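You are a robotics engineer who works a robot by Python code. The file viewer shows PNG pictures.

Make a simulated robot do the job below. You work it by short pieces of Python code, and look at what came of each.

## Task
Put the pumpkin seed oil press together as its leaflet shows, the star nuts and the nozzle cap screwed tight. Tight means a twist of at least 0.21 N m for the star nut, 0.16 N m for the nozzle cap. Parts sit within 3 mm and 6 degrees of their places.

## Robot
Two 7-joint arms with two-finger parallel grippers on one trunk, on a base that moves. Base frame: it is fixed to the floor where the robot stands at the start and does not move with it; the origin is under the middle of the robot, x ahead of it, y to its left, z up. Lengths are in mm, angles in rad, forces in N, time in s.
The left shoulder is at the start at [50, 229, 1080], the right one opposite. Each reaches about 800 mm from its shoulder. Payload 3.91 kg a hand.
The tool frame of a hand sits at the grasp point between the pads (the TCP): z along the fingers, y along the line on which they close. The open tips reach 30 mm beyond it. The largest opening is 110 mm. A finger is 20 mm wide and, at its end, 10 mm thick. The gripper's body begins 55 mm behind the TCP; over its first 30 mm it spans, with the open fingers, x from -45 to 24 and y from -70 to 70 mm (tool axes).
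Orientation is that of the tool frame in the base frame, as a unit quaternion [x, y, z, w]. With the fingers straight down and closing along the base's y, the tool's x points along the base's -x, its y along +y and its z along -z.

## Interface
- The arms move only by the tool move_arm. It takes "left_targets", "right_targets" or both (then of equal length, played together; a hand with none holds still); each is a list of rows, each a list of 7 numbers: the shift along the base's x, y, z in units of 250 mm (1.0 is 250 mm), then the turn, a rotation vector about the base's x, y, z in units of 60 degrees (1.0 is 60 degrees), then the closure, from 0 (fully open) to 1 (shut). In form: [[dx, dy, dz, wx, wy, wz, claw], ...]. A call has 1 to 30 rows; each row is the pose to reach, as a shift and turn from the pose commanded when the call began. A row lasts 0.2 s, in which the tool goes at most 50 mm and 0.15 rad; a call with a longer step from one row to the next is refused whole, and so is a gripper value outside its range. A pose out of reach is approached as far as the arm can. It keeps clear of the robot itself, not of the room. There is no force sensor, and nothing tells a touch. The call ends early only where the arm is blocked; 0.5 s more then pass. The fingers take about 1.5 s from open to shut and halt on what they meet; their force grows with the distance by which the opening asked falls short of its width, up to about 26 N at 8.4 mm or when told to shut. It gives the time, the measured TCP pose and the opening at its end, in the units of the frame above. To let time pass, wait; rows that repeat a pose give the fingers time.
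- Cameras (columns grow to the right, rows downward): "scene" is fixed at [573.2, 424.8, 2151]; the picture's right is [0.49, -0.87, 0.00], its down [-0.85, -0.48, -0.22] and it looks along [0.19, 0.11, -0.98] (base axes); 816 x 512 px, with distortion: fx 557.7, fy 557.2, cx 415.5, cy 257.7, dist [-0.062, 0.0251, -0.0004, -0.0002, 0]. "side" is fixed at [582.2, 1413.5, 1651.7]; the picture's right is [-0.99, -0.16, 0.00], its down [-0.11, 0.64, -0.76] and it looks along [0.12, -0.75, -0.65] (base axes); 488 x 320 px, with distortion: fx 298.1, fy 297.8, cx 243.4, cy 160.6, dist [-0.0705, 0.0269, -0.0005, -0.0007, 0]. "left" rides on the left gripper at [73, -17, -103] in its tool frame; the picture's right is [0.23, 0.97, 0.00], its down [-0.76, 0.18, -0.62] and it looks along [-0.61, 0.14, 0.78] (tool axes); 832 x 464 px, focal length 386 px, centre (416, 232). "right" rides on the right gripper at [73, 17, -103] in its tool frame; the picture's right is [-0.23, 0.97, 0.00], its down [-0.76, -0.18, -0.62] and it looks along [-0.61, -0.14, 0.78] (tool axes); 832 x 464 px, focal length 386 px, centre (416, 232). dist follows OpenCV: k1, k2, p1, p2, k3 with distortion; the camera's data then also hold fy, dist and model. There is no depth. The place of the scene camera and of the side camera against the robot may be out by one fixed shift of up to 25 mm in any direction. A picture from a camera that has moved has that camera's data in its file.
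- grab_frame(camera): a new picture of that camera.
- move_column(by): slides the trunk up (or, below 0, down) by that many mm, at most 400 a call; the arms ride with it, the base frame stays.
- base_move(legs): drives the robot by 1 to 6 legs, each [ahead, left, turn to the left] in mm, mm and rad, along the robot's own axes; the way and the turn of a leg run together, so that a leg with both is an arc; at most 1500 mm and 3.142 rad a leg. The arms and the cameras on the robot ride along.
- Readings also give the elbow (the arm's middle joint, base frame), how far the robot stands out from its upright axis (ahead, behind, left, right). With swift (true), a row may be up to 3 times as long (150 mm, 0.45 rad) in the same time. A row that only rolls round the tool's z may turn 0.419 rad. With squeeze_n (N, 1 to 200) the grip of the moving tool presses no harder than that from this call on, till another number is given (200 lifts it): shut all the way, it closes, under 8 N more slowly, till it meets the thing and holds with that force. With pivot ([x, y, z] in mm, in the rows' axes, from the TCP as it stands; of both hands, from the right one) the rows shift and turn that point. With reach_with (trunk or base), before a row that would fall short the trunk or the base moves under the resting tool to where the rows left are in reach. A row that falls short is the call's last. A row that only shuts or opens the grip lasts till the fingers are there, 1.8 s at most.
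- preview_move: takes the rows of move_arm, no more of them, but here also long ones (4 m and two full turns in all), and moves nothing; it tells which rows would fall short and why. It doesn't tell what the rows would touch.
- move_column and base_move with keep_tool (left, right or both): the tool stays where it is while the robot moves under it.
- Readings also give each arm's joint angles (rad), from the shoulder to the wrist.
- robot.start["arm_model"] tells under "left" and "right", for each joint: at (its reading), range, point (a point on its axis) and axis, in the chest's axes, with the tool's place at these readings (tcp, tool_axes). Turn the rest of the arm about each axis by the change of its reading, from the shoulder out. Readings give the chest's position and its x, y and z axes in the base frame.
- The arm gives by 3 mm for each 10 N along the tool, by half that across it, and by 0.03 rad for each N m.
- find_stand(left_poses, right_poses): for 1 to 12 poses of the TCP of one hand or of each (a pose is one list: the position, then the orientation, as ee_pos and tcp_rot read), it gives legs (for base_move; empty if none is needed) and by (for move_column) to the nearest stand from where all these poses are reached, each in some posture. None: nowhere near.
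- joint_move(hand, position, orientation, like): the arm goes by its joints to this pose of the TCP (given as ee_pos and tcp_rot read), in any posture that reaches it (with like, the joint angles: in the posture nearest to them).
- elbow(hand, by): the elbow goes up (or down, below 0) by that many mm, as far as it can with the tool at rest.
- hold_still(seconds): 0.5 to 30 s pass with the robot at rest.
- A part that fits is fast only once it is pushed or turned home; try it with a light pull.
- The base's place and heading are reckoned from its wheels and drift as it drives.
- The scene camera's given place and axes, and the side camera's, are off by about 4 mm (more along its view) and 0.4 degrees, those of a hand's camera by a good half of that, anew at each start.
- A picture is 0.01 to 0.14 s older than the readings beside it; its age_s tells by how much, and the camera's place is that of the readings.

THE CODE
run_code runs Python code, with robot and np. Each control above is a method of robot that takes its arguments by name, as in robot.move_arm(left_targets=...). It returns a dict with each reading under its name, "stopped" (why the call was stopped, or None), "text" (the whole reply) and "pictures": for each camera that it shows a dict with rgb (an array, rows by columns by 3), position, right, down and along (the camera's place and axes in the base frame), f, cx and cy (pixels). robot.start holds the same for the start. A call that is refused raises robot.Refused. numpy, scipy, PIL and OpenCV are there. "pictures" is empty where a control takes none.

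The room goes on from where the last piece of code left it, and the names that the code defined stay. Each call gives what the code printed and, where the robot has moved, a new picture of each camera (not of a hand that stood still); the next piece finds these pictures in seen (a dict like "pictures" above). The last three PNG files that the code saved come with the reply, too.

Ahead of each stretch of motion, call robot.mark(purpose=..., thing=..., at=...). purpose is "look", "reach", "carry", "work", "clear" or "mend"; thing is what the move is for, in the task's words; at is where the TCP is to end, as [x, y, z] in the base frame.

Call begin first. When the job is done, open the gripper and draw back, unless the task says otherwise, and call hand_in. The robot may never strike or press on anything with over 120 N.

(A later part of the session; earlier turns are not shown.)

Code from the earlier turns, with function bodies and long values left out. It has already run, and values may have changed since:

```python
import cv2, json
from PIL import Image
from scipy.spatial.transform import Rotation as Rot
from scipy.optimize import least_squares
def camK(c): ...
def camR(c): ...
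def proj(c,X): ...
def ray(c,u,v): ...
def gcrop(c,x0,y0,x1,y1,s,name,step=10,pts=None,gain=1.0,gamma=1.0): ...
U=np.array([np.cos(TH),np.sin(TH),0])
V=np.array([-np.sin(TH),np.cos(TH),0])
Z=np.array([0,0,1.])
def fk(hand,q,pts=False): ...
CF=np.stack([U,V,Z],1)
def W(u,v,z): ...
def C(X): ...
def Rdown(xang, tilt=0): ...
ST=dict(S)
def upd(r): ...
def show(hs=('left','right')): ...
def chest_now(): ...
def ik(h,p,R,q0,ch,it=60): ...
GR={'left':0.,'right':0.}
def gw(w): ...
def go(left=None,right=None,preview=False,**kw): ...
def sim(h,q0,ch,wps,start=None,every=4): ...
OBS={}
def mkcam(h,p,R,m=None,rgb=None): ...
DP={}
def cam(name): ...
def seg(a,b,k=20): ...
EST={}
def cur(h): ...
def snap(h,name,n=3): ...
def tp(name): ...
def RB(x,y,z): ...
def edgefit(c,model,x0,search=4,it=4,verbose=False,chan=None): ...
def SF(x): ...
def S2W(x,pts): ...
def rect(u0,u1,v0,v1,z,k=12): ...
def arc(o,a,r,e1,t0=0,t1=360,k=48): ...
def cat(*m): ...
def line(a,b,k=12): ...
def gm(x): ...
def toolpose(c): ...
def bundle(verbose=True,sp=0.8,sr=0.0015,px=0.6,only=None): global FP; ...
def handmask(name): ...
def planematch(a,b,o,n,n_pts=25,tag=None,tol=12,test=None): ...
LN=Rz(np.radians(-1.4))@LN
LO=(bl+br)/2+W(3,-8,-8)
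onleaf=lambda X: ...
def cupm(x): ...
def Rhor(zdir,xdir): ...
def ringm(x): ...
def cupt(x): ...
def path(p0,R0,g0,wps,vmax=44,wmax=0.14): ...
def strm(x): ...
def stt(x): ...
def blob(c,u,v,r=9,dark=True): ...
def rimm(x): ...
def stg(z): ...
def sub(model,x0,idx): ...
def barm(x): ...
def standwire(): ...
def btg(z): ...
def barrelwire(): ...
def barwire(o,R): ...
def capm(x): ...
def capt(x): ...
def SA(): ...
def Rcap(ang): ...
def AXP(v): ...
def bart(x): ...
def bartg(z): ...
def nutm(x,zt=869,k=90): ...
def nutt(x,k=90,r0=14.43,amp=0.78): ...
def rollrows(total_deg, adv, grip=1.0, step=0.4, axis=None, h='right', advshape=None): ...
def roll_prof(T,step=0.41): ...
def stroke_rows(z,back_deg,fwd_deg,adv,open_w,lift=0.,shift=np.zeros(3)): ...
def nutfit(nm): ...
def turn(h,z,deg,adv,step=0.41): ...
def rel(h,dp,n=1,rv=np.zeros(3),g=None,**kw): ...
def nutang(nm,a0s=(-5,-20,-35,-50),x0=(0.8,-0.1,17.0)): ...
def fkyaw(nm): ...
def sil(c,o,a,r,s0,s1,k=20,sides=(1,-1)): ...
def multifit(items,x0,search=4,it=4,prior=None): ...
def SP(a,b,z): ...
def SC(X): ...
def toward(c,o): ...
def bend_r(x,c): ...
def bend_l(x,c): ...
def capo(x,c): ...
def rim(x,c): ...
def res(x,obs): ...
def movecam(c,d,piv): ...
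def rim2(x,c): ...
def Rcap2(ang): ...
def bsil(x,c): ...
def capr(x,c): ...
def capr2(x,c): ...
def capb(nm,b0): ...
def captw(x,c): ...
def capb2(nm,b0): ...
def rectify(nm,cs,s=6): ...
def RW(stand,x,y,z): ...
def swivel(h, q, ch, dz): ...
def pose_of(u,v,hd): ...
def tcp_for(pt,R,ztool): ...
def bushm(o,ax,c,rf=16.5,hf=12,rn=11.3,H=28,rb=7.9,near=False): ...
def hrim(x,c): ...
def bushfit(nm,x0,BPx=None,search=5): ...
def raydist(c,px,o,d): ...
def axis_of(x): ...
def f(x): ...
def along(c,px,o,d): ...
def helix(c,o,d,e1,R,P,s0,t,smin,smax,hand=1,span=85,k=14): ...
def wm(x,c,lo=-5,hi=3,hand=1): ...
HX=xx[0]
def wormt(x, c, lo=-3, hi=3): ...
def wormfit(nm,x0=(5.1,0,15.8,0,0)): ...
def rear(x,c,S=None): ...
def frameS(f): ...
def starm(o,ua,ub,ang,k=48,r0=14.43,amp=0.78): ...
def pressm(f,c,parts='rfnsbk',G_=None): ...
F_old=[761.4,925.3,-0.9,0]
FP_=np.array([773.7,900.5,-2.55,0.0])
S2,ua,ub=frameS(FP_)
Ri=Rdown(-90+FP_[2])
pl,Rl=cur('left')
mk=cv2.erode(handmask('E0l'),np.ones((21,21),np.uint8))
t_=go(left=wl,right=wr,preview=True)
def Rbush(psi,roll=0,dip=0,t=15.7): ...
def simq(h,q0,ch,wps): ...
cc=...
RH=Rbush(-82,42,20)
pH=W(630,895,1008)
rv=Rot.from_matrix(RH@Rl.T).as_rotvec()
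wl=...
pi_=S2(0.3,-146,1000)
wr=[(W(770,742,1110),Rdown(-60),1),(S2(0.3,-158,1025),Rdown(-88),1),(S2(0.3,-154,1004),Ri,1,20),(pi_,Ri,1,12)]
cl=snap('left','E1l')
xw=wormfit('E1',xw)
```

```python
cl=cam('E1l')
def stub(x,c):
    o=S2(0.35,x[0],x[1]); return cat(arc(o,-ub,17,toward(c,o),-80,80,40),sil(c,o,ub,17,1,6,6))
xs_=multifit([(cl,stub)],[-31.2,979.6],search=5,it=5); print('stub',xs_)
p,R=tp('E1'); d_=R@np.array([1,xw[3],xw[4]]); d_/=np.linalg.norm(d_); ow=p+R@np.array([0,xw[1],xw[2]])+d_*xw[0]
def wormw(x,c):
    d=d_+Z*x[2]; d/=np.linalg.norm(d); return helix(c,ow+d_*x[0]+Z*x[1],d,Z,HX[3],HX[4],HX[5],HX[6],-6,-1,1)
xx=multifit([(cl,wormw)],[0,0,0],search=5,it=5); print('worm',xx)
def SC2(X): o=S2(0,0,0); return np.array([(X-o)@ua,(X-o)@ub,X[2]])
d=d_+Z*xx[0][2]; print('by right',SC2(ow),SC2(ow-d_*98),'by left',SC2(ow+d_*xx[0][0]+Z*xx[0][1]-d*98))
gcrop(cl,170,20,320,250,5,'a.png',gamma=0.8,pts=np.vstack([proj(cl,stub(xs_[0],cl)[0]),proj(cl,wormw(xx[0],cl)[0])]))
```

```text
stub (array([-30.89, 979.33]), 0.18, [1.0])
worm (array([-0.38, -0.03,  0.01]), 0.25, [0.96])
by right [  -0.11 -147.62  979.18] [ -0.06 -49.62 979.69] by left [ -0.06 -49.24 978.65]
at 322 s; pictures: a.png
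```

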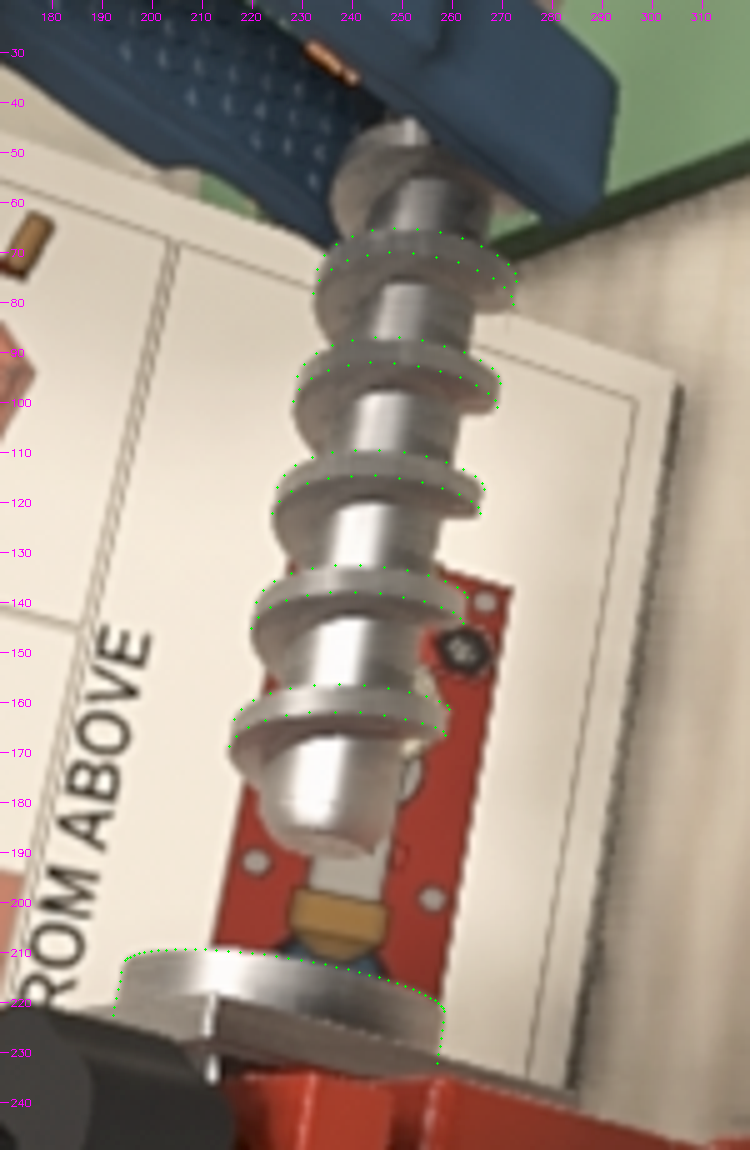

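```python
OLDREF={nm:cam(nm) for nm in ('V3','V2','U1','T5','U2','U11','V8','X0l','X2l','X6l','Y0','W1','X0')}
LO0,LN0=LO.copy(),LN.copy(); S_old,ua0,ub0=frameS(F_old)
def old2new(f):
    S,a,b=frameS(f); Rm=np.stack([a,b,Z],1)@np.stack([ua0,ub0,Z]); return Rm,S(0,0,0)-Rm@S_old(0,0,0)
def leafpairs(nm,f,refs,tol=12):
    """3D leaflet points (old frame) and their pixels in view nm"""
    Rm,t=old2new(f); ca=cam(nm); ca=dict(ca); ca['position']=Rm.T@(ca['position']-t)
    for k_ in('right','down','along'): ca[k_]=Rm.T@ca[k_]
    Ka,Ra=camK(ca),camR(ca); ga=cv2.cvtColor(ca['rgb'],cv2.COLOR_RGB2GRAY); X3=[];P2=[]
    for b in refs:
        cb=OLDREF[b]; H=camK(cb)@camR(cb)@(np.eye(3)+np.outer(ca['position']-cb['position'],LN0)/((LO0-ca['position'])@LN0))@Ra.T@np.linalg.inv(Ka)
        gb_=cv2.warpPerspective(cv2.cvtColor(cb['rgb'],cv2.COLOR_RGB2GRAY),H,(832,464),flags=cv2.INTER_CUBIC|cv2.WARP_INVERSE_MAP)
        m=cv2.erode(handmask(nm)&cv2.warpPerspective(handmask(b),H,(832,464),flags=cv2.INTER_NEAREST|cv2.WARP_INVERSE_MAP),np.ones((23,23),np.uint8))
        ps=cv2.goodFeaturesToTrack(ga,200,0.02,12,mask=m)
        if ps is None: continue
        for x,y in ps[:,0].astype(int):
            s_=8;T=tol
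            if x<s_+T or y<s_+T or x>831-s_-T or y>463-s_-T: continue
            r=ray(ca,x,y); k_=((LO0-ca['position'])@LN0)/(r@LN0); X=ca['position']+r*k_
            if k_<0 or not onleaf(X): continue
            R_=cv2.matchTemplate(gb_[y-s_-T:y+s_+T+1,x-s_-T:x+s_+T+1],ga[y-s_:y+s_+1,x-s_:x+s_+1],cv2.TM_CCOEFF_NORMED); j,i=np.unravel_index(R_.argmax(),R_.shape)
            if R_.max()<0.9 or min(i,j)==0 or max(i,j)==2*T: continue
            dx=0.5*(R_[j,i-1]-R_[j,i+1])/(R_[j,i-1]-2*R_[j,i]+R_[j,i+1]); dy=0.5*(R_[j-1,i]-R_[j+1,i])/(R_[j-1,i]-2*R_[j,i]+R_[j+1,i])
            r=ray(ca,x+i-T+dx,y+j-T+dy); X3.append(ca['position']+r*((LO0-ca['position'])@LN0)/(r@LN0)); P2.append((x,y))
    return np.array(X3),np.array(P2,float)
def locate(nm,refs=('V3','V2','U1','T5'),f=None,extra=None,verbose=True):
    """refine the tool pose of view nm against the press frame f"""
    f=FP_ if f is None else f; DP.pop(nm,None); X3,P2=leafpairs(nm,f,refs)
    if len(X3)<6: print('few points',len(X3)); return None
    Rm,t=old2new(f); Xn=X3@Rm.T+t; p,R=toolpose(OBS[nm]); h=OBS[nm]['hand']; wt=min(1,np.sqrt(30/len(X3)))
    def g(d): return np.r_[((proj(mkcam(h,p+d[:3],Rot.from_rotvec(d[3:]).as_matrix()@R),Xn)-P2)/0.5*wt).ravel(),d[:3]/1.2,d[3:]/0.003]
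    o=least_squares(g,np.zeros(6),loss='cauchy',f_scale=1.5); DP[nm]=o.x
    if OBS[nm]['q']==ST[h+'_joint angles']: EST[h]=(ST['time_s'],tp(nm))
    if verbose: print(nm,len(X3),'pts; shift a,b,z',np.round([o.x[:3]@ua,o.x[:3]@ub,o.x[2]],2),'rot mrad',np.round(o.x[3:]*1000,1),'res px',round(float(np.median(np.abs(o.fun[:-6]))*0.5/wt),2))
    return o.x
locate('E1'); locate('E1l',refs=('V3','V2','U1','T5'))
p,R=tp('E1'); d_=R@np.array([1,xw[3],xw[4]]); d_/=np.linalg.norm(d_); ow=p+R@np.array([0,xw[1],xw[2]])+d_*xw[0]; print(SC2(ow),SC2(ow-d_*98))
c=cam('E1'); gcrop(c,470,180,550,280,10,'a.png',gamma=0.8,pts=proj(c,np.vstack([seg(S2(-51,-39.8,862.3),S2(-51,20,862.3),20),seg(S2(-51,-39.8,862.3),S2(0,-39.8,862.3),20)])))
```

```text
E1 267 pts; shift a,b,z [ 1.75  0.27 -0.18] rot mrad [-0.1  2.3  0.5] res px 0.2
E1l 156 pts; shift a,b,z [ 2.44 -0.42 -0.76] rot mrad [-0.9  0.3  0.2] res px 0.13
[   1.6  -147.35  979.01] [  1.59 -49.35 979.47]
at 322 s; pictures: a.png
```

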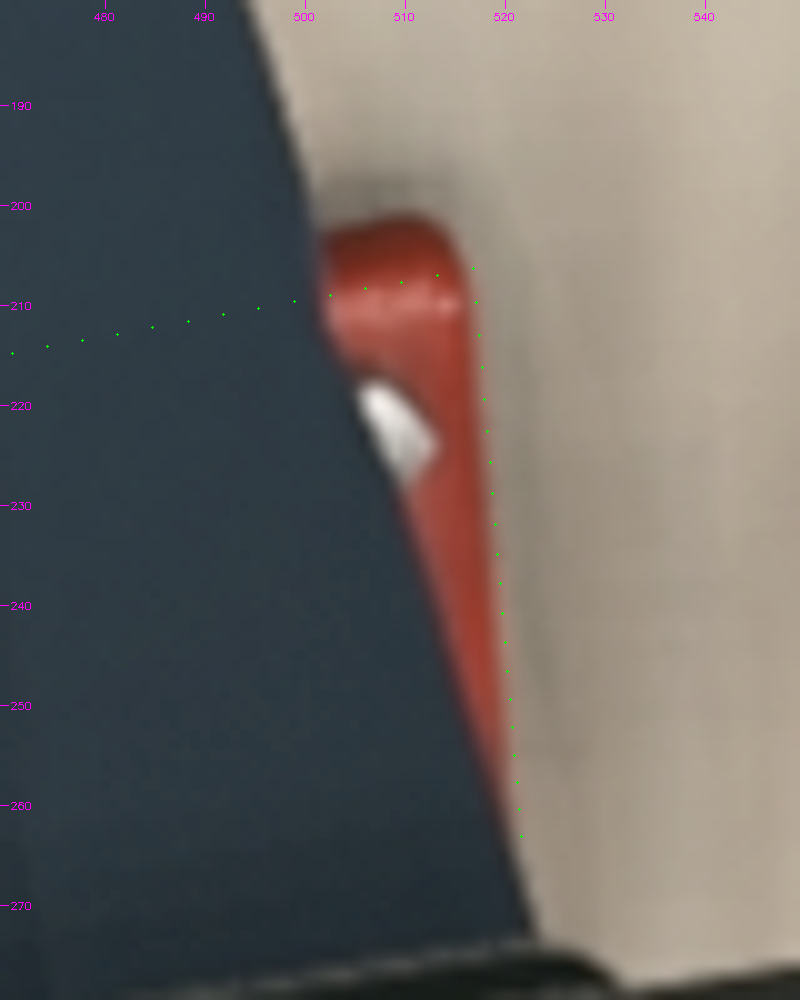

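```python
FP_=FP_+np.array([-1.8,0,0,0.2]); S2,ua,ub=frameS(FP_)
locate('E1'); locate('E1l')
cl=cam('E1l'); xs_=multifit([(cl,stub)],[-31.2,979.6],search=5,it=5); print('stub',xs_)
p,R=tp('E1'); d_=R@np.array([1,xw[3],xw[4]]); d_/=np.linalg.norm(d_); ow=p+R@np.array([0,xw[1],xw[2]])+d_*xw[0]
xx=multifit([(cl,wormw)],[0,0,0],search=5,it=5); d=d_+Z*xx[0][2]; print(xx)
print('by right',SC2(ow),SC2(ow-d_*98),'by left',SC2(ow+d_*xx[0][0]+Z*xx[0][1]-d*20),SC2(ow+d_*xx[0][0]+Z*xx[0][1]-d*98),'bore',SC2(S2(0.35,xs_[0][0],xs_[0][1])))
```

```text
E1 265 pts; shift a,b,z [0.03 0.19 0.11] rot mrad [-0.3  3.1  0.8] res px 0.22
E1l 159 pts; shift a,b,z [ 0.43 -0.36 -0.66] rot mrad [-1.1 -0.2  0.1] res px 0.13
stub (array([-30.55, 980.  ]), 0.23, [1.0])
(array([-0.14, -0.33,  0.01]), 0.24, [0.96])
by right [   1.66 -147.36  979.3 ] [  1.63 -49.36 979.73] by left [   1.65 -127.22  978.87] [  1.63 -49.22 978.48] bore [  0.35 -30.55 980.2 ]
at 322 s; pictures: none, as the robot has not moved
```

```python
def slide(h,steps,g=None,rv=None,**kw):
    g=GR[h] if g is None else g
    rows=[[float(x) for x in np.r_[(ua*s_[0]+ub*s_[1]+Z*s_[2])/250,(np.zeros(3) if rv is None else rv*min(1,(i+1)/2))/(np.pi/3),g]] for i,s_ in enumerate(steps)]
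    GR[h]=g; return upd(robot.move_arm(**{h+'_targets':rows},**kw))
slide('right',[(-0.6,5,0.7)]+[(-1.1,b,1.2) for b in (12,18,23,27,31,35,39)])
c=snap('right','E2'); cl=snap('left','E2l'); xw2=wormfit('E2',xw); locate('E2'); print(SC2(tp('E2')[0]),SC2(tp('E1')[0]),ST['right_width'])
gcrop(cl,170,20,320,250,5,'a.png',gamma=0.8)
```

```text
E2 s,y,z [ 2.23 -0.06 20.2 ] yaw,pitch deg [0.12 0.11] 0.24 [0.89]
E2 263 pts; shift a,b,z [-0.3  -0.86 -0.44] rot mrad [0.3 2.5 0.3] res px 0.25
[   0.56 -107.49 1000.96] [   1.64 -145.17  999.58] 22.4
at 324 s; pictures: scene, right, side, a.png
```

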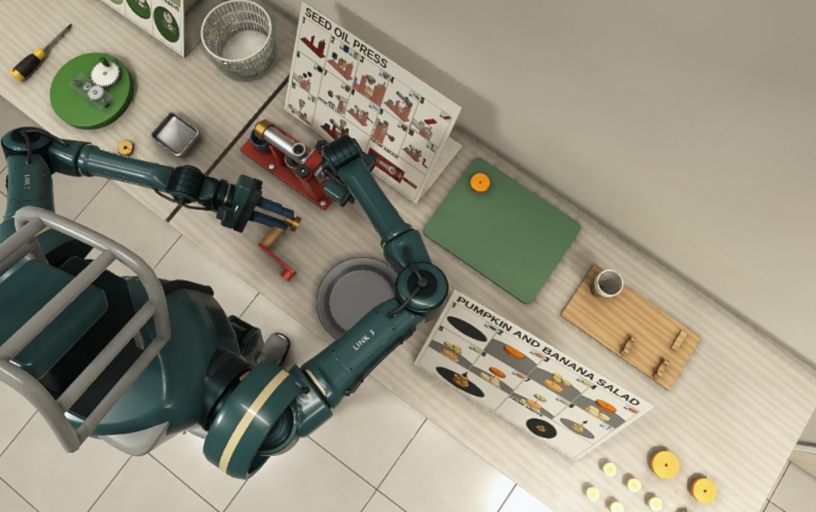

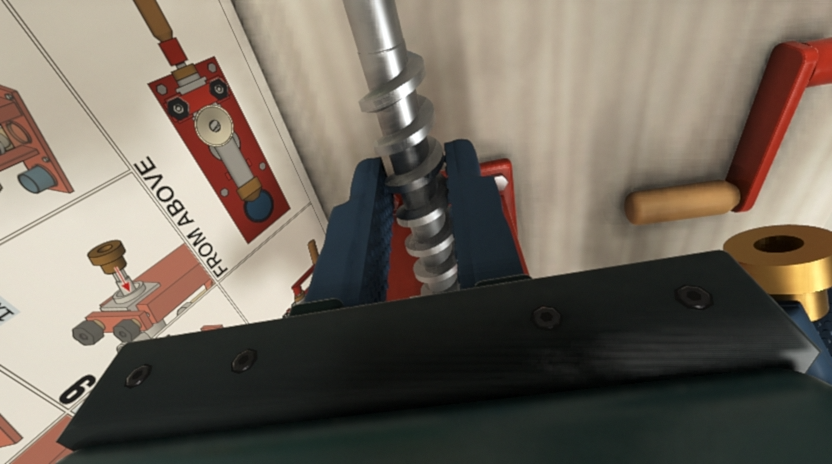

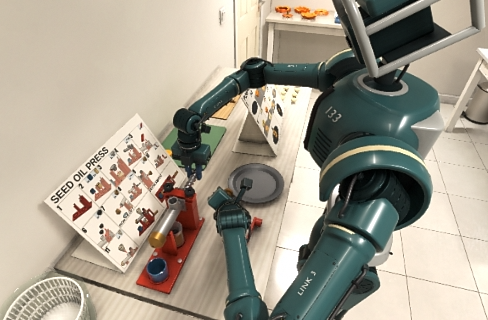

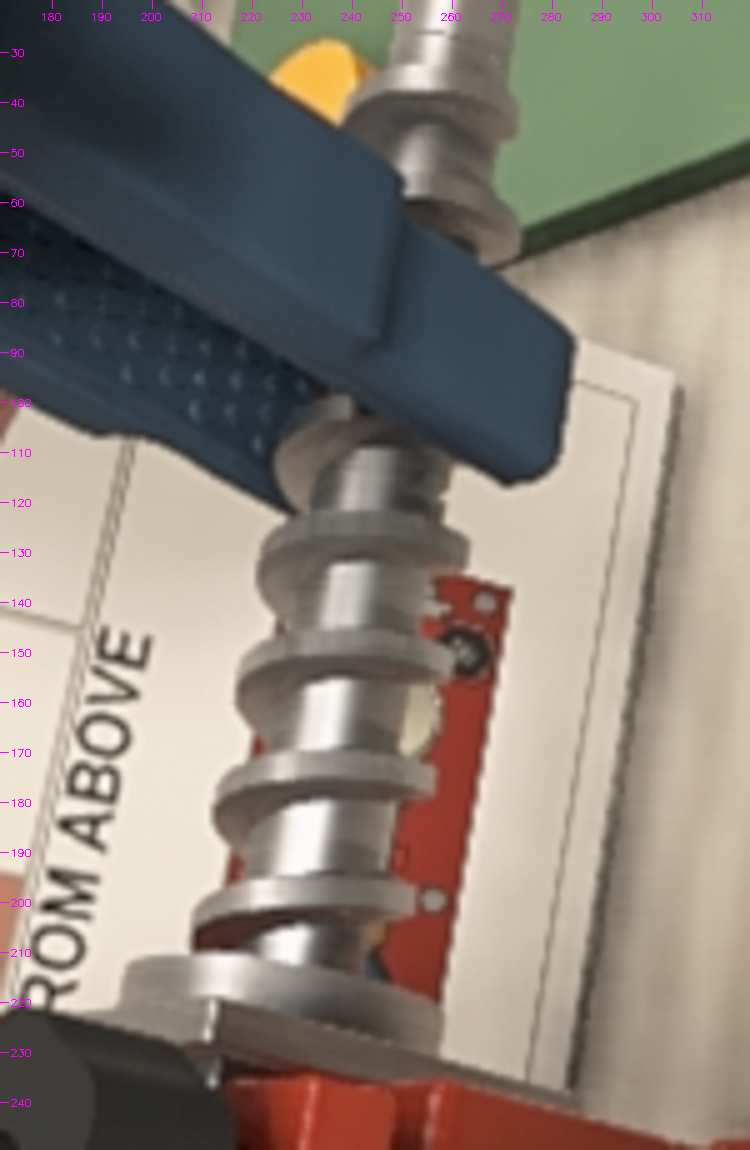

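```python
slide('right',[(-0.1,b,0) for b in (5,14,24,34,44,52,58,61)])
c=snap('right','E3'); xw2=wormfit('E3',xw); locate('E3'); pE=SC2(tp('E3')[0]); print(pE,ST['right_width'])
if abs(xw2[0]-xw[0])<2.5:
    go(right=[(None,None,gw(34))])
    c=snap('right','E3b')
    robot.mark(purpose='reach',thing='worm',at=[float(x) for x in S2(0.35,pE[1]-96,1000)])
    slide('right',[(0,-b,-0.5*b/96) for b in (8,30,55,76,90,96)],g=gw(30))
    c=snap('right','E4'); cl=snap('left','E4l'); locate('E4'); print(SC2(tp('E4')[0]))
    gcrop(c,340,110,520,300,6,'b.png',gamma=0.8); gcrop(cl,170,20,320,250,5,'a.png',gamma=0.8)
```

```text
E3 s,y,z [ 2.37  0.14 19.97] yaw,pitch deg [-0.12  0.15] 0.26 [0.85]
E3 228 pts; shift a,b,z [-0.98 -0.07  0.31] rot mrad [-1.6  0.7  1.6] res px 0.18
[   0.76  -46.83 1000.79] 22.4
E4 272 pts; shift a,b,z [-0.38  0.78  0.13] rot mrad [2.2 2.5 0.2] res px 0.24
[   0.38 -142.03 1001.82]
at 328 s; pictures: scene, right, side, b.png, a.png
```

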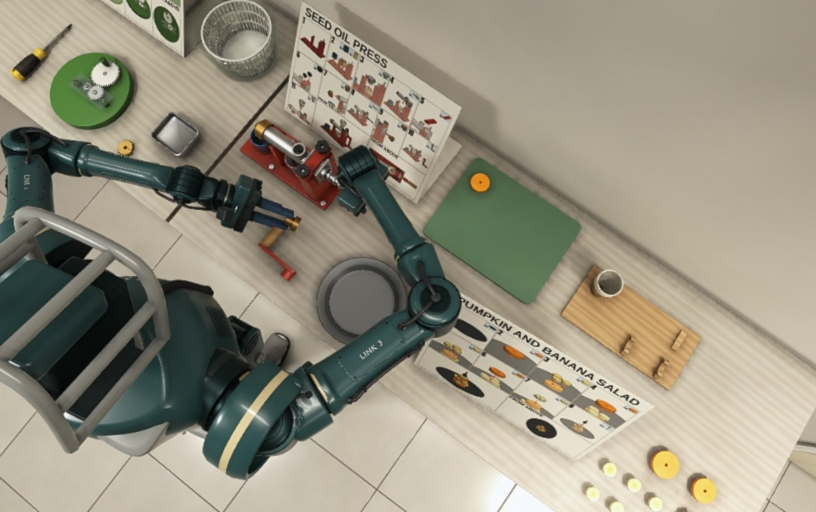

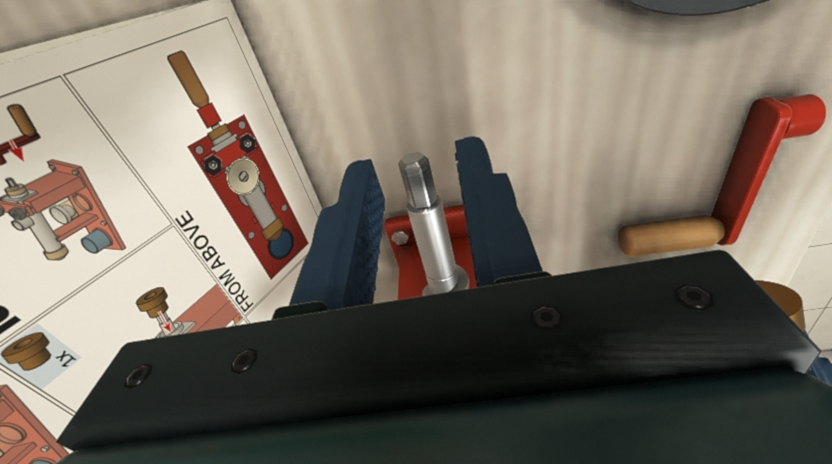

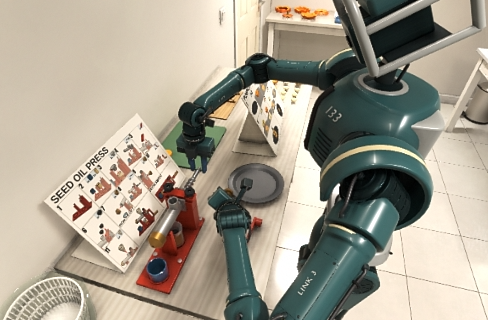

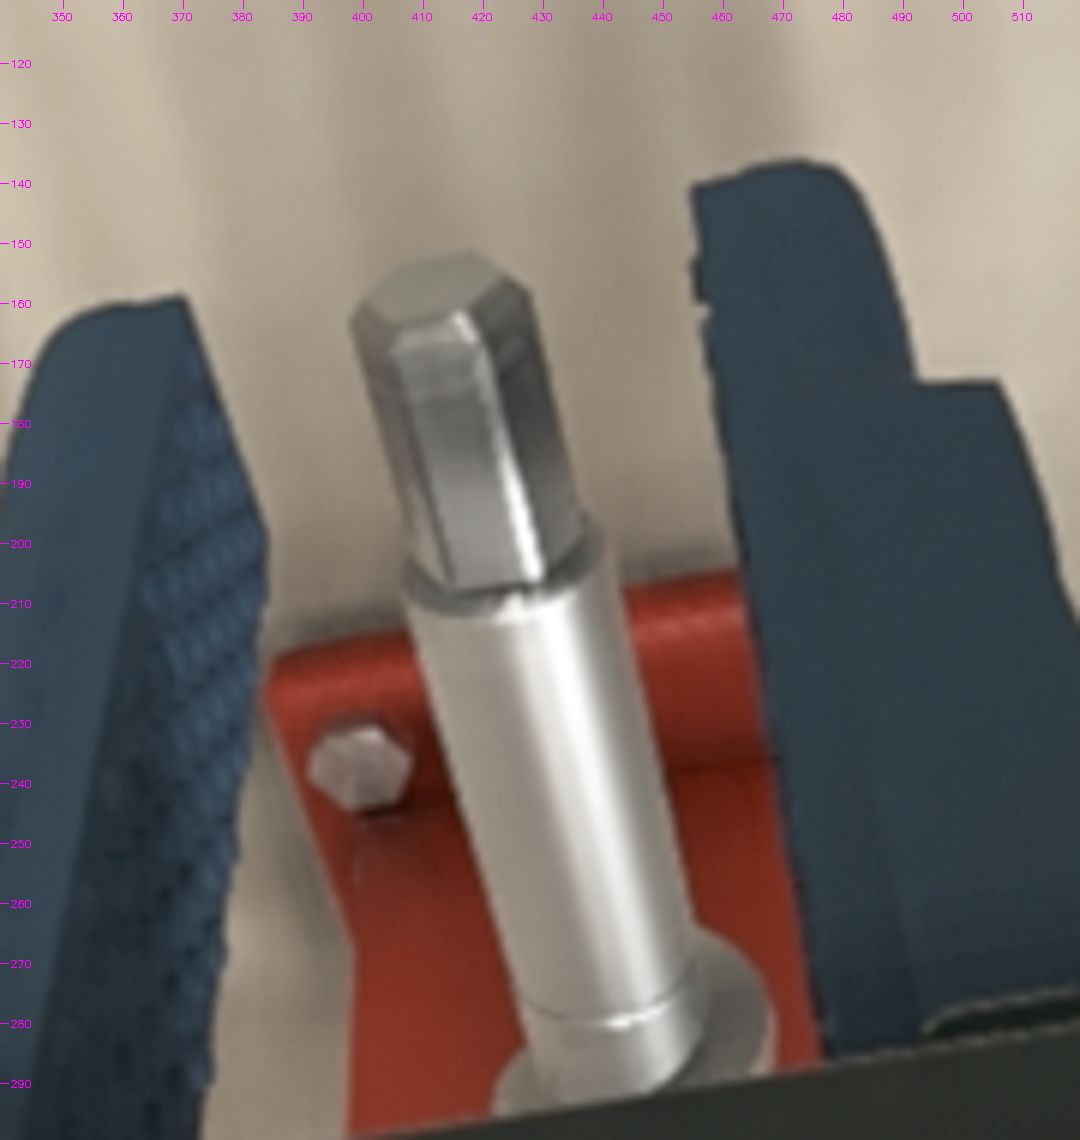

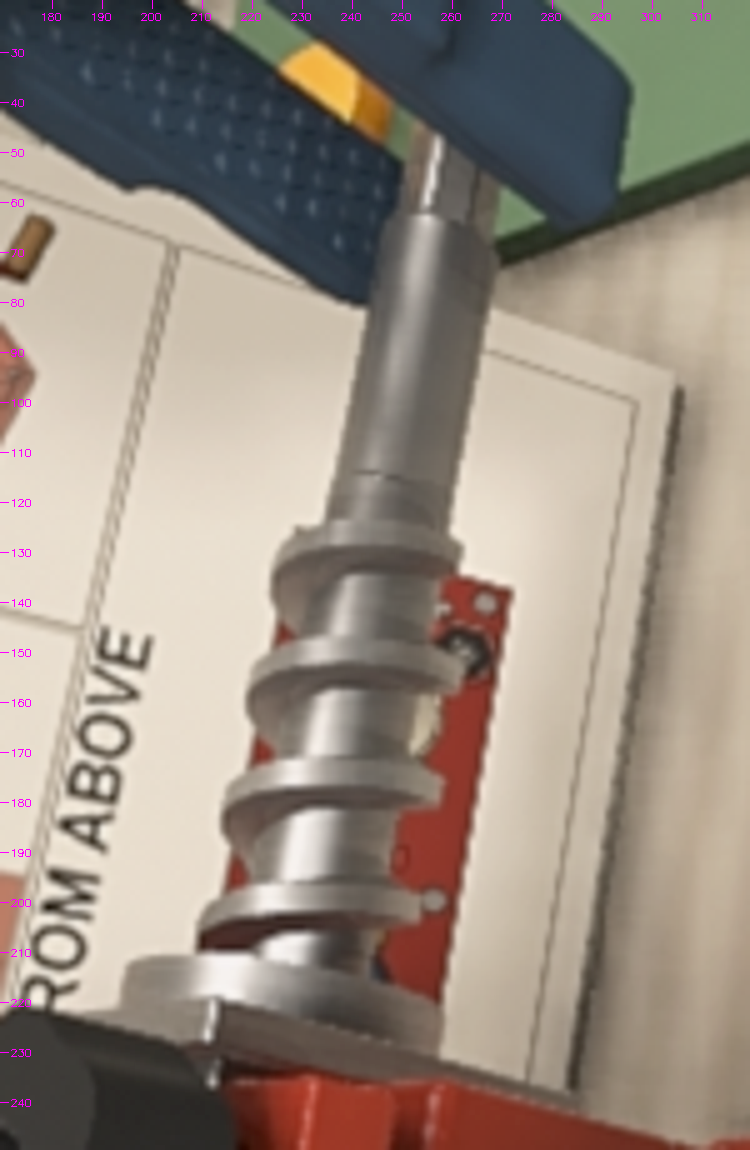

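```python
locate('E4l'); c=cam('E4'); cl=cam('E4l')
def hexm(o,ax,up,c,Rh,L,roll,ch=1.2):
    """o: shoulder centre, ax: outward; hexagon with corner radius Rh; roll 0 = flat on top"""
    e2=np.cross(ax,up); m=[]; t_=c['position']-o
    cs=[np.cos(roll+np.radians(30+60*k))*up+np.sin(roll+np.radians(30+60*k))*e2 for k in range(6)]
    for k in range(6):
        n1=cs[k]+cs[k-1]; n2=cs[k]+cs[(k+1)%6]
        if n1@t_>0 or n2@t_>0: m.append(line(o+cs[k]*Rh+ax*2,o+cs[k]*Rh+ax*(L-ch-1),10))
    return cat(*m),cs
def tailm(x,c,end=True):
    o=S2(x[0],x[1],x[2]); ax=-ub+Z*x[3]+ua*x[7]; ax/=np.linalg.norm(ax); up=Z-ax*(ax@Z); t_=toward(c,o)
    m=[sil(c,o,ax,6.97,-30,-3,14),hexm(o,ax,up,c,x[4],x[5],0*x[6])[0] if False else None]
    e2=np.cross(ax,up); cs=[np.cos(x[6]+np.radians(30+60*k))*up+np.sin(x[6]+np.radians(30+60*k))*e2 for k in range(6)]
    m=m[:1]
    ks=(0,1,4,5) if end else (0,1,5)
    if end:
        m+=[line(o+cs[k]*x[4]+ax*3,o+cs[k]*x[4]+ax*(x[5]-3),10) for k in ks]
        m+=[arc(o-ax*0.8,ax,6.97,t_,-60,60,16)]
        m+=[line(o+ax*x[5]+(cs[k]*0.8+cs[(k+1)%6]*0.2)*x[8],o+ax*x[5]+(cs[k]*0.2+cs[(k+1)%6]*0.8)*x[8],6) for k in range(6)]
    else: m+=[arc(o-ax*0.8,ax,6.97,t_,-60,60,16)]
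    return cat(*m)
xx=multifit([(c,tailm),(cl,lambda x,c:tailm(x,c,False))],[0.3,-130.5,977.8,-0.012,6,20,0,0,4.6],search=4,it=5); print(np.round(xx[0],3),xx[1:]); XT=xx[0]; print('roll',np.degrees(XT[6]))
gcrop(c,340,110,520,300,6,'b.png',gamma=0.8,pts=proj(c,tailm(XT,c)[0])); gcrop(cl,220,30,300,140,8,'a.png',gamma=0.8,pts=proj(cl,tailm(XT,cl,False)[0]))
```

```text
E4l 163 pts; shift a,b,z [ 0.54 -0.47 -1.19] rot mrad [-0.7  0.1  0. ] res px 0.14
[   0.51 -132.03  977.31   -0.01    5.61   18.91    0.03   -0.01    4.58] (0.24, [1.0, 0.98])
roll 1.5353178489081847
at 328 s; pictures: b.png, a.png
```

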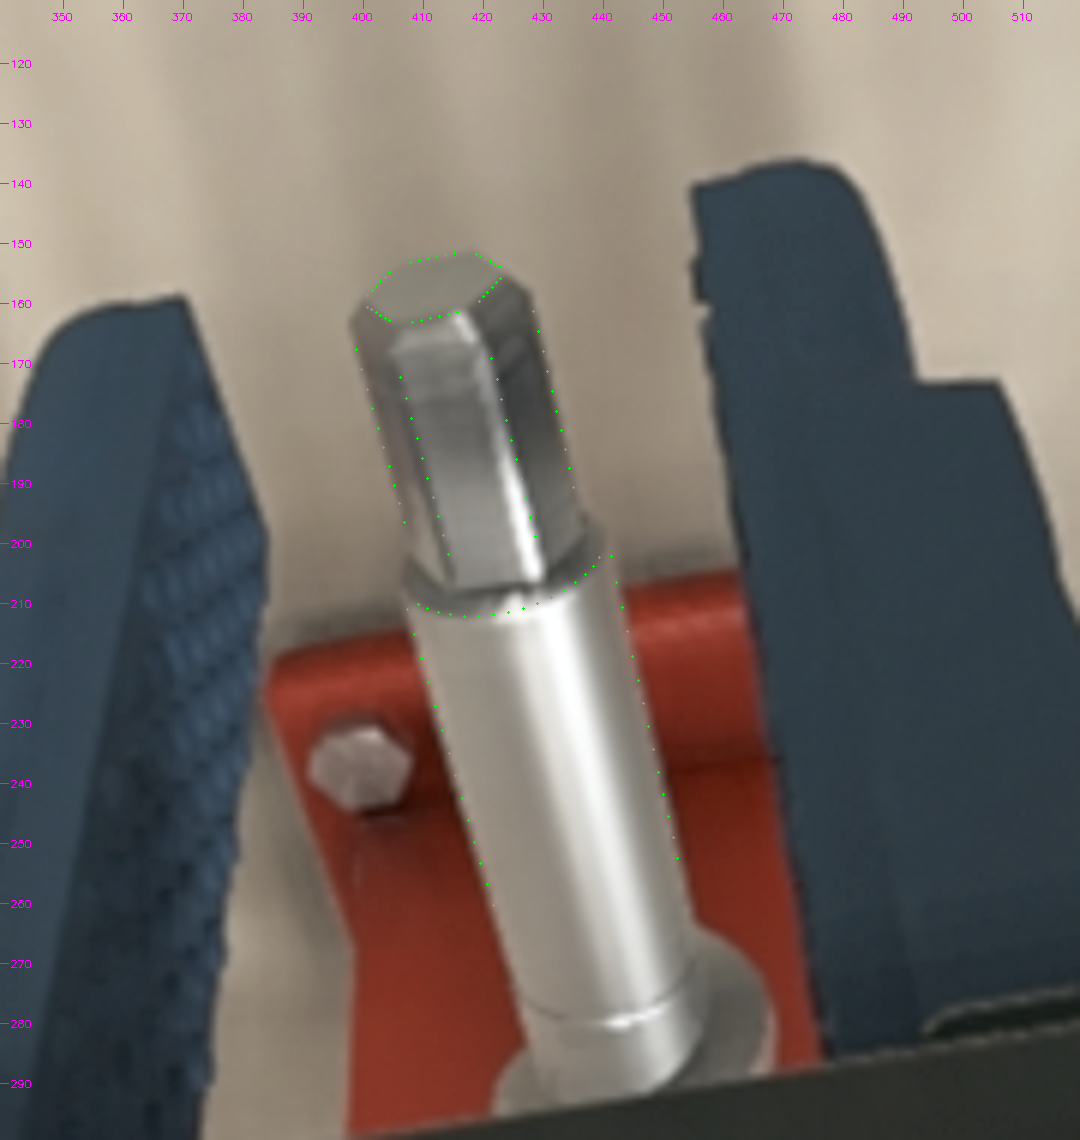

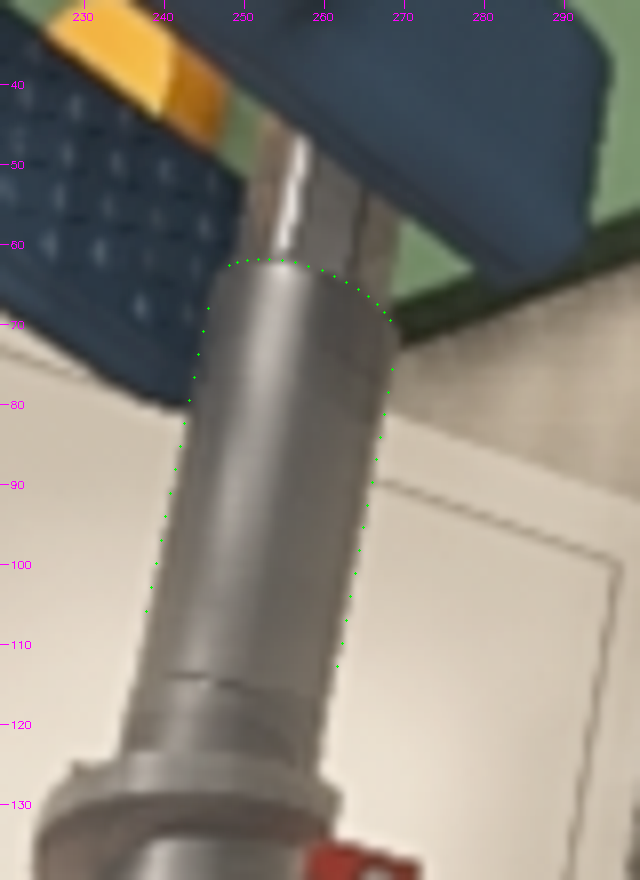

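```python
rows=[[float(x) for x in np.r_[(ua*0.1+ub*b+Z*z)/250,0,0,0,g]] for b,z,g in [(5,-1.6,gw(25)),(9,-3,gw(21)),(9,-3,1)]]
upd(robot.move_arm(right_targets=rows)); GR['right']=1; print(ST['right_width'])
def tailfit(nm,b0,z0=979.3):
    c=cam(nm)
    def m(x,c):
        X=XT.copy(); X[[0,1,2,6]]=x; X[3]=0;X[7]=0; o=S2(*x[:3]); ax=-ub; e2=np.cross(ax,Z); cs=[np.cos(x[3]+np.radians(30+60*k))*Z+np.sin(x[3]+np.radians(30+60*k))*e2 for k in range(6)]
        return cat(*[line(o+cs[k]*X[4]+ax*3,o+cs[k]*X[4]+ax*(X[5]-3),10) for k in (0,1,4,5)],arc(o-ax*0.8,ax,6.97,toward(c,o),-60,60,16),*[line(o+ax*X[5]+(cs[k]*0.8+cs[(k+1)%6]*0.2)*X[8],o+ax*X[5]+(cs[k]*0.2+cs[(k+1)%6]*0.8)*X[8],6) for k in range(6)])
    x,e,ok=multifit([(c,m)],[0.4,b0,z0,0.02],search=5,it=5,prior=lambda x:np.array([(x[2]-z0)*3])); print(nm,'shoulder',np.round(x[:3],2),'roll',round(np.degrees(x[3]),1),e,ok); return x,m
snap('right','E5'); locate('E5'); xt,_=tailfit('E5',-132,977.3); print(SC2(tp('E5')[0]))
if 12<ST['right_width']<15:
    robot.mark(purpose='work',thing='worm',at=[float(x) for x in S2(0.35,-49,1000.7)])
    slide('right',[(0,b,min(1.9,b*0.04)) for b in (4,14,27,40,53,64,73,79,83,86.5)])
    c=snap('right','E6'); cl=snap('left','E6l'); locate('E6'); pE=SC2(tp('E6')[0]); print(pE,ST['right_width']); xt,m_=tailfit('E6',pE[1]+1)
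    c=cam('E6'); gcrop(c,340,110,520,300,6,'b.png',gamma=0.8,pts=proj(c,m_(xt,c)[0])); gcrop(cl,170,100,320,250,6,'a.png',gamma=0.8)
```

```text
13.3
E5 260 pts; shift a,b,z [-0.2  -0.2  -0.14] rot mrad [0.9 2.7 0.8] res px 0.19
E5 shoulder [   1.23 -131.91  977.27] roll -0.2 0.24 [0.99]
[   1.22 -132.62  998.09]
E6 245 pts; shift a,b,z [-0.33 -0.24  0.33] rot mrad [-1.   0.1  1.1] res px 0.18
[  0.72 -48.72 999.55] 13.2
E6 shoulder [  0.65 -48.45 979.29] roll -0.6 0.23 [0.99]
at 331 s; pictures: scene, right, side, b.png, a.png
```

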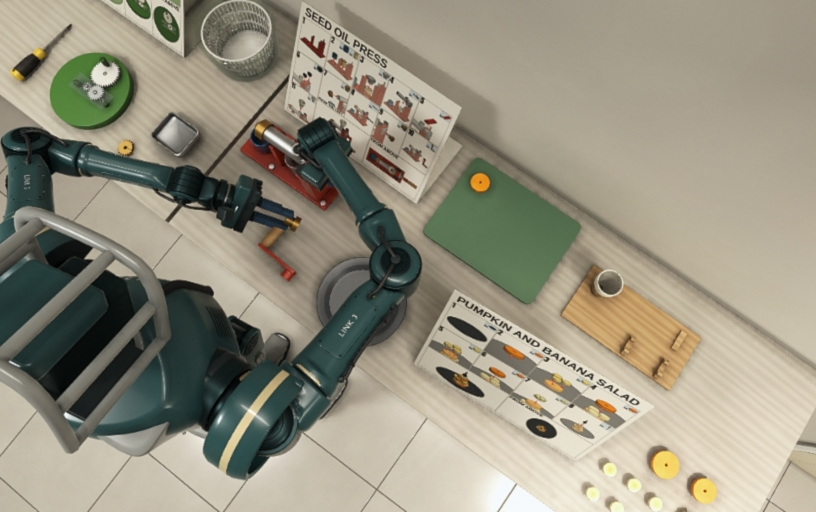

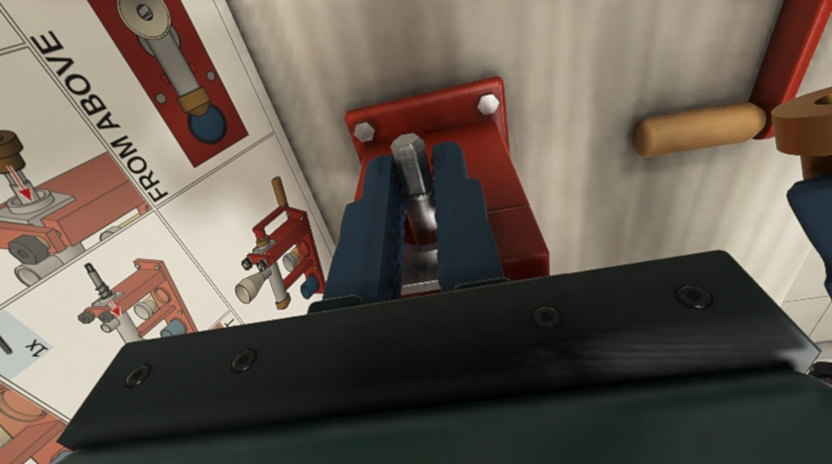

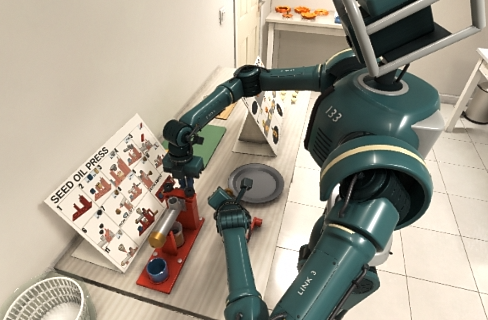

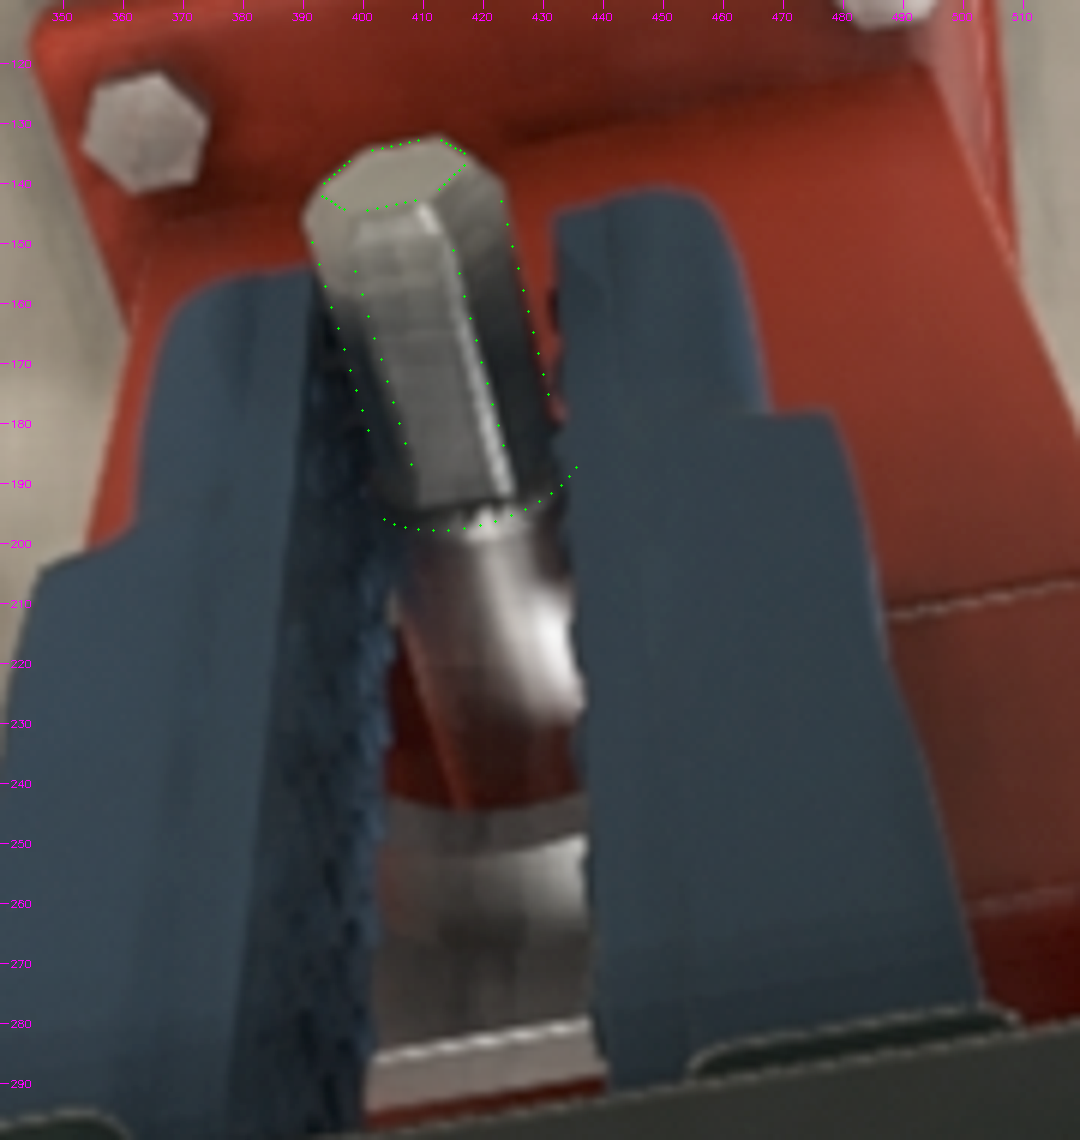

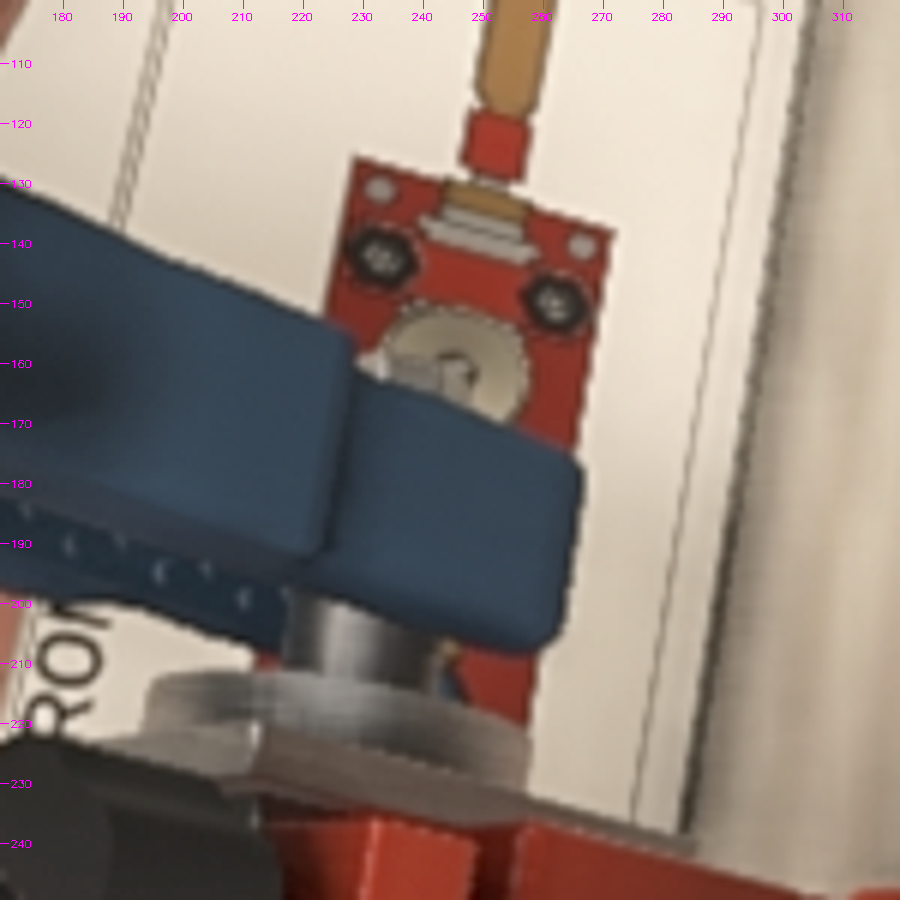

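```python
slide('right',[(0,1.2,0),(0,2.5,0)])
c=snap('right','E7'); cl=snap('left','E7l'); locate('E7'); pE=SC2(tp('E7')[0]); print(pE,ST['right_width']); xt,m_=tailfit('E7',pE[1])
a=gcrop(OBS['E6l'],185,150,285,245,6,'a.png',gamma=0.8); b=gcrop(cl,185,150,285,245,6,'a.png',gamma=0.8); Image.fromarray(np.hstack([a,b])).save('a.png')
xb=bushfit('E7l',[7.3,0,46.2,0,np.radians(15.7)]); print(np.round(xb[0][:3],2),np.degrees(xb[0][3:]),xb[1:])
```

```text
E7 226 pts; shift a,b,z [-0.86  0.28  0.15] rot mrad [1.2 0.8 0.9] res px 0.26
[  0.89 -48.71 999.41] 13.2
E7 shoulder [  0.82 -48.58 979.28] roll -0.8 0.25 [0.97]
[ 7.21 -0.11 46.35] [-0.17 15.6 ] (0.19, [0.94])
at 332 s; pictures: scene, side, a.png
```

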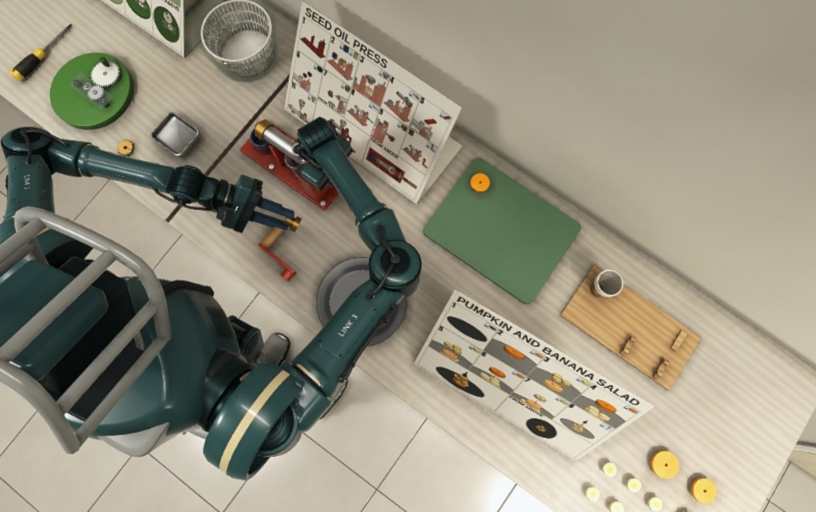

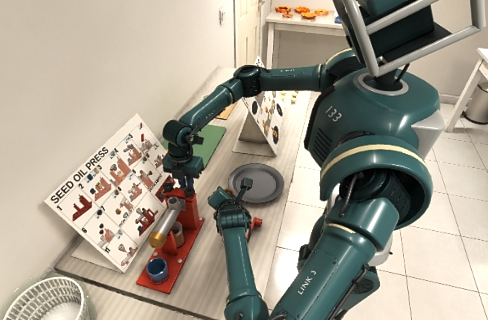

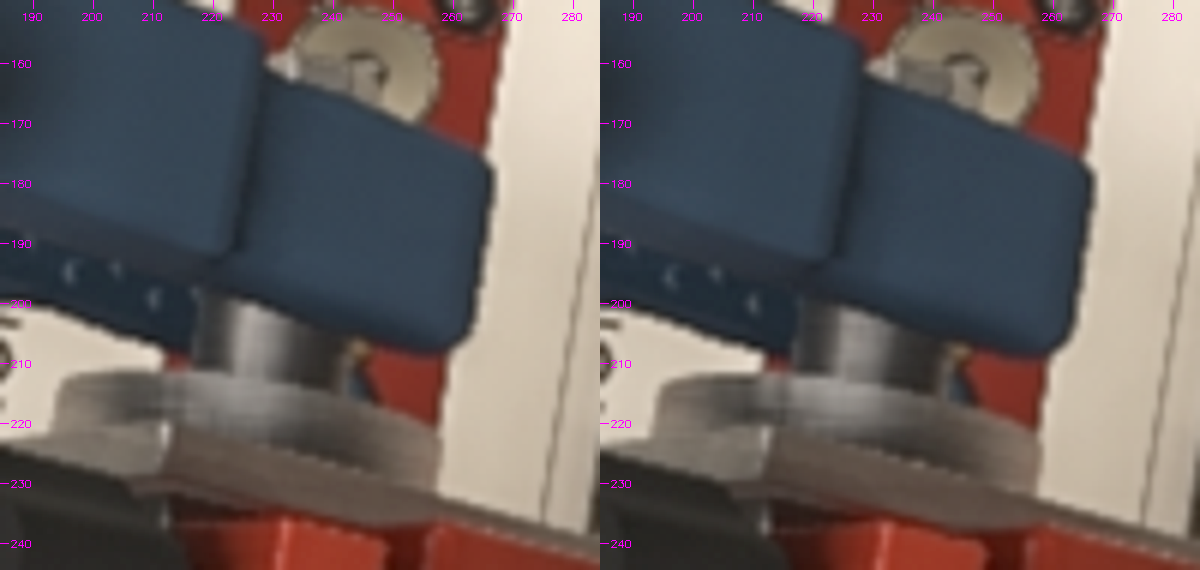

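```python
def boxpts(x0,x1,y0,y1,z0,z1,d=8):
    g=[np.linspace(a,b,max(2,int(np.ceil((b-a)/d))+1)) for a,b in ((x0,x1),(y0,y1),(z0,z1))]
    P_=np.stack(np.meshgrid(*g),-1).reshape(-1,3); on=(P_[:,0]==g[0][0])|(P_[:,0]==g[0][-1])|(P_[:,1]==g[1][0])|(P_[:,1]==g[1][-1])|(P_[:,2]==g[2][0])|(P_[:,2]==g[2][-1])
    return P_[on]
def handpts(h,w):
    sy=1 if h=='right' else -1
    fing=[boxpts(-10,10,s*w/2+min(0,s*10),s*w/2+max(0,s*10),5,30,4) for s in(1,-1)]+[boxpts(-11,11,s*w/2+min(0,s*17),s*w/2+max(0,s*17),-55,5,6) for s in(1,-1)]
    body=[boxpts(-26,26,-70,70,-115,-55),boxpts(-47,-24,-15,15,-115,-62),boxpts(62,103,sy*19-16,sy*19+16,-132,-94),boxpts(-45,60,-45,45,-240,-115,12)]
    return np.vstack(fing),np.vstack(body)
from scipy.spatial import cKDTree
def handgap(pl,Rl,wl,pr,Rr,wr):
    L=[X@Rl.T+pl for X in handpts('left',wl)]; R_=[X@Rr.T+pr for X in handpts('right',wr)]
    return [[round(float(cKDTree(a).query(b)[0].min()),1) for b in R_] for a in L]   # [fingers,body]x[fingers,body]
locate('E7l'); pl,Rl=tp('E7l'); ob=pl+Rl@xb[0][:3]; fb=Rl@Rot.from_rotvec([xb[0][3],xb[0][4],0]).as_matrix()@np.array([0,0,1.])
zt=-Z+fb*fb[2]; zt/=np.linalg.norm(zt); Rg=np.stack([fb,np.cross(zt,fb),zt],1); pg=ob+fb*0.2-zt*20
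print(C(ob),CF.T@fb,C(pg))
for d in (0,30,60): print(d,handgap(pl,Rl,22.3,pg-zt*d,Rg,50))
p,R=cur('right')
wps=[(p-ub*8+Z*26,None,gw(40),20),(W(725,835,1062),Rot.from_rotvec(0.4*Rot.from_matrix(Rg@R.T).as_rotvec()).as_matrix()@R,gw(50)),(pg-zt*62+fb*6,Rg,gw(52)),(pg-zt*36,Rg,gw(52),20)]
print([handgap(pl,Rl,22.3,a,b,50) for a,b,_ in path(p,R,0,wps)[::2]])
q=sim('right',ST['right_joint angles'],chest_now(),wps+[(pg,Rg,0)],every=3)
```

```text
E7l 73 pts; shift a,b,z [ 0.14 -0.28 -0.36] rot mrad [ 0.2  0.7 -0.6] res px 0.14
[638.91 852.23 988.7 ] [ 0.13 -0.93 -0.34] [ 639.88  845.22 1007.41]
0 [[6.8, 47.3], [81.8, 46.5]]
30 [[13.3, 76.6], [82.0, 56.3]]
60 [[34.2, 105.9], [82.0, 77.3]]
[[[71.2, 69.8], [93.7, 62.2]], [[45.5, 93.6], [79.0, 68.9]], [[36.6, 108.3], [87.9, 81.9]], [[16.3, 82.4], [82.0, 59.9]]]
0 [ 770.  846. 1017.] [ 1.43  0.18 -1.61  1.31 -1.69  1.48  2.78] 0.0 0.0 elb [ 635.  582. 1239.] wr [ 771.  848. 1207.] salad 165
3 [ 676.  825. 1063.] [ 1.4   0.51 -1.5   1.88 -1.64  1.35  2.86] 0.0 0.0 elb [ 610.  484. 1238.] wr [ 682.  776. 1246.] salad 144
6 [ 641.  839. 1023.] [ 1.29  0.53 -1.54  1.97 -1.75  1.23  2.89] 0.0 0.0 elb [ 600.  478. 1208.] wr [ 650.  775. 1202.] salad 125
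8 [ 640.  845. 1007.] [ 1.27  0.51 -1.56  1.95 -1.78  1.2   2.89] 0.0 0.0 elb [ 601.  484. 1200.] wr [ 649.  780. 1186.] salad 119
at 332 s; pictures: none, as the robot has not moved
```

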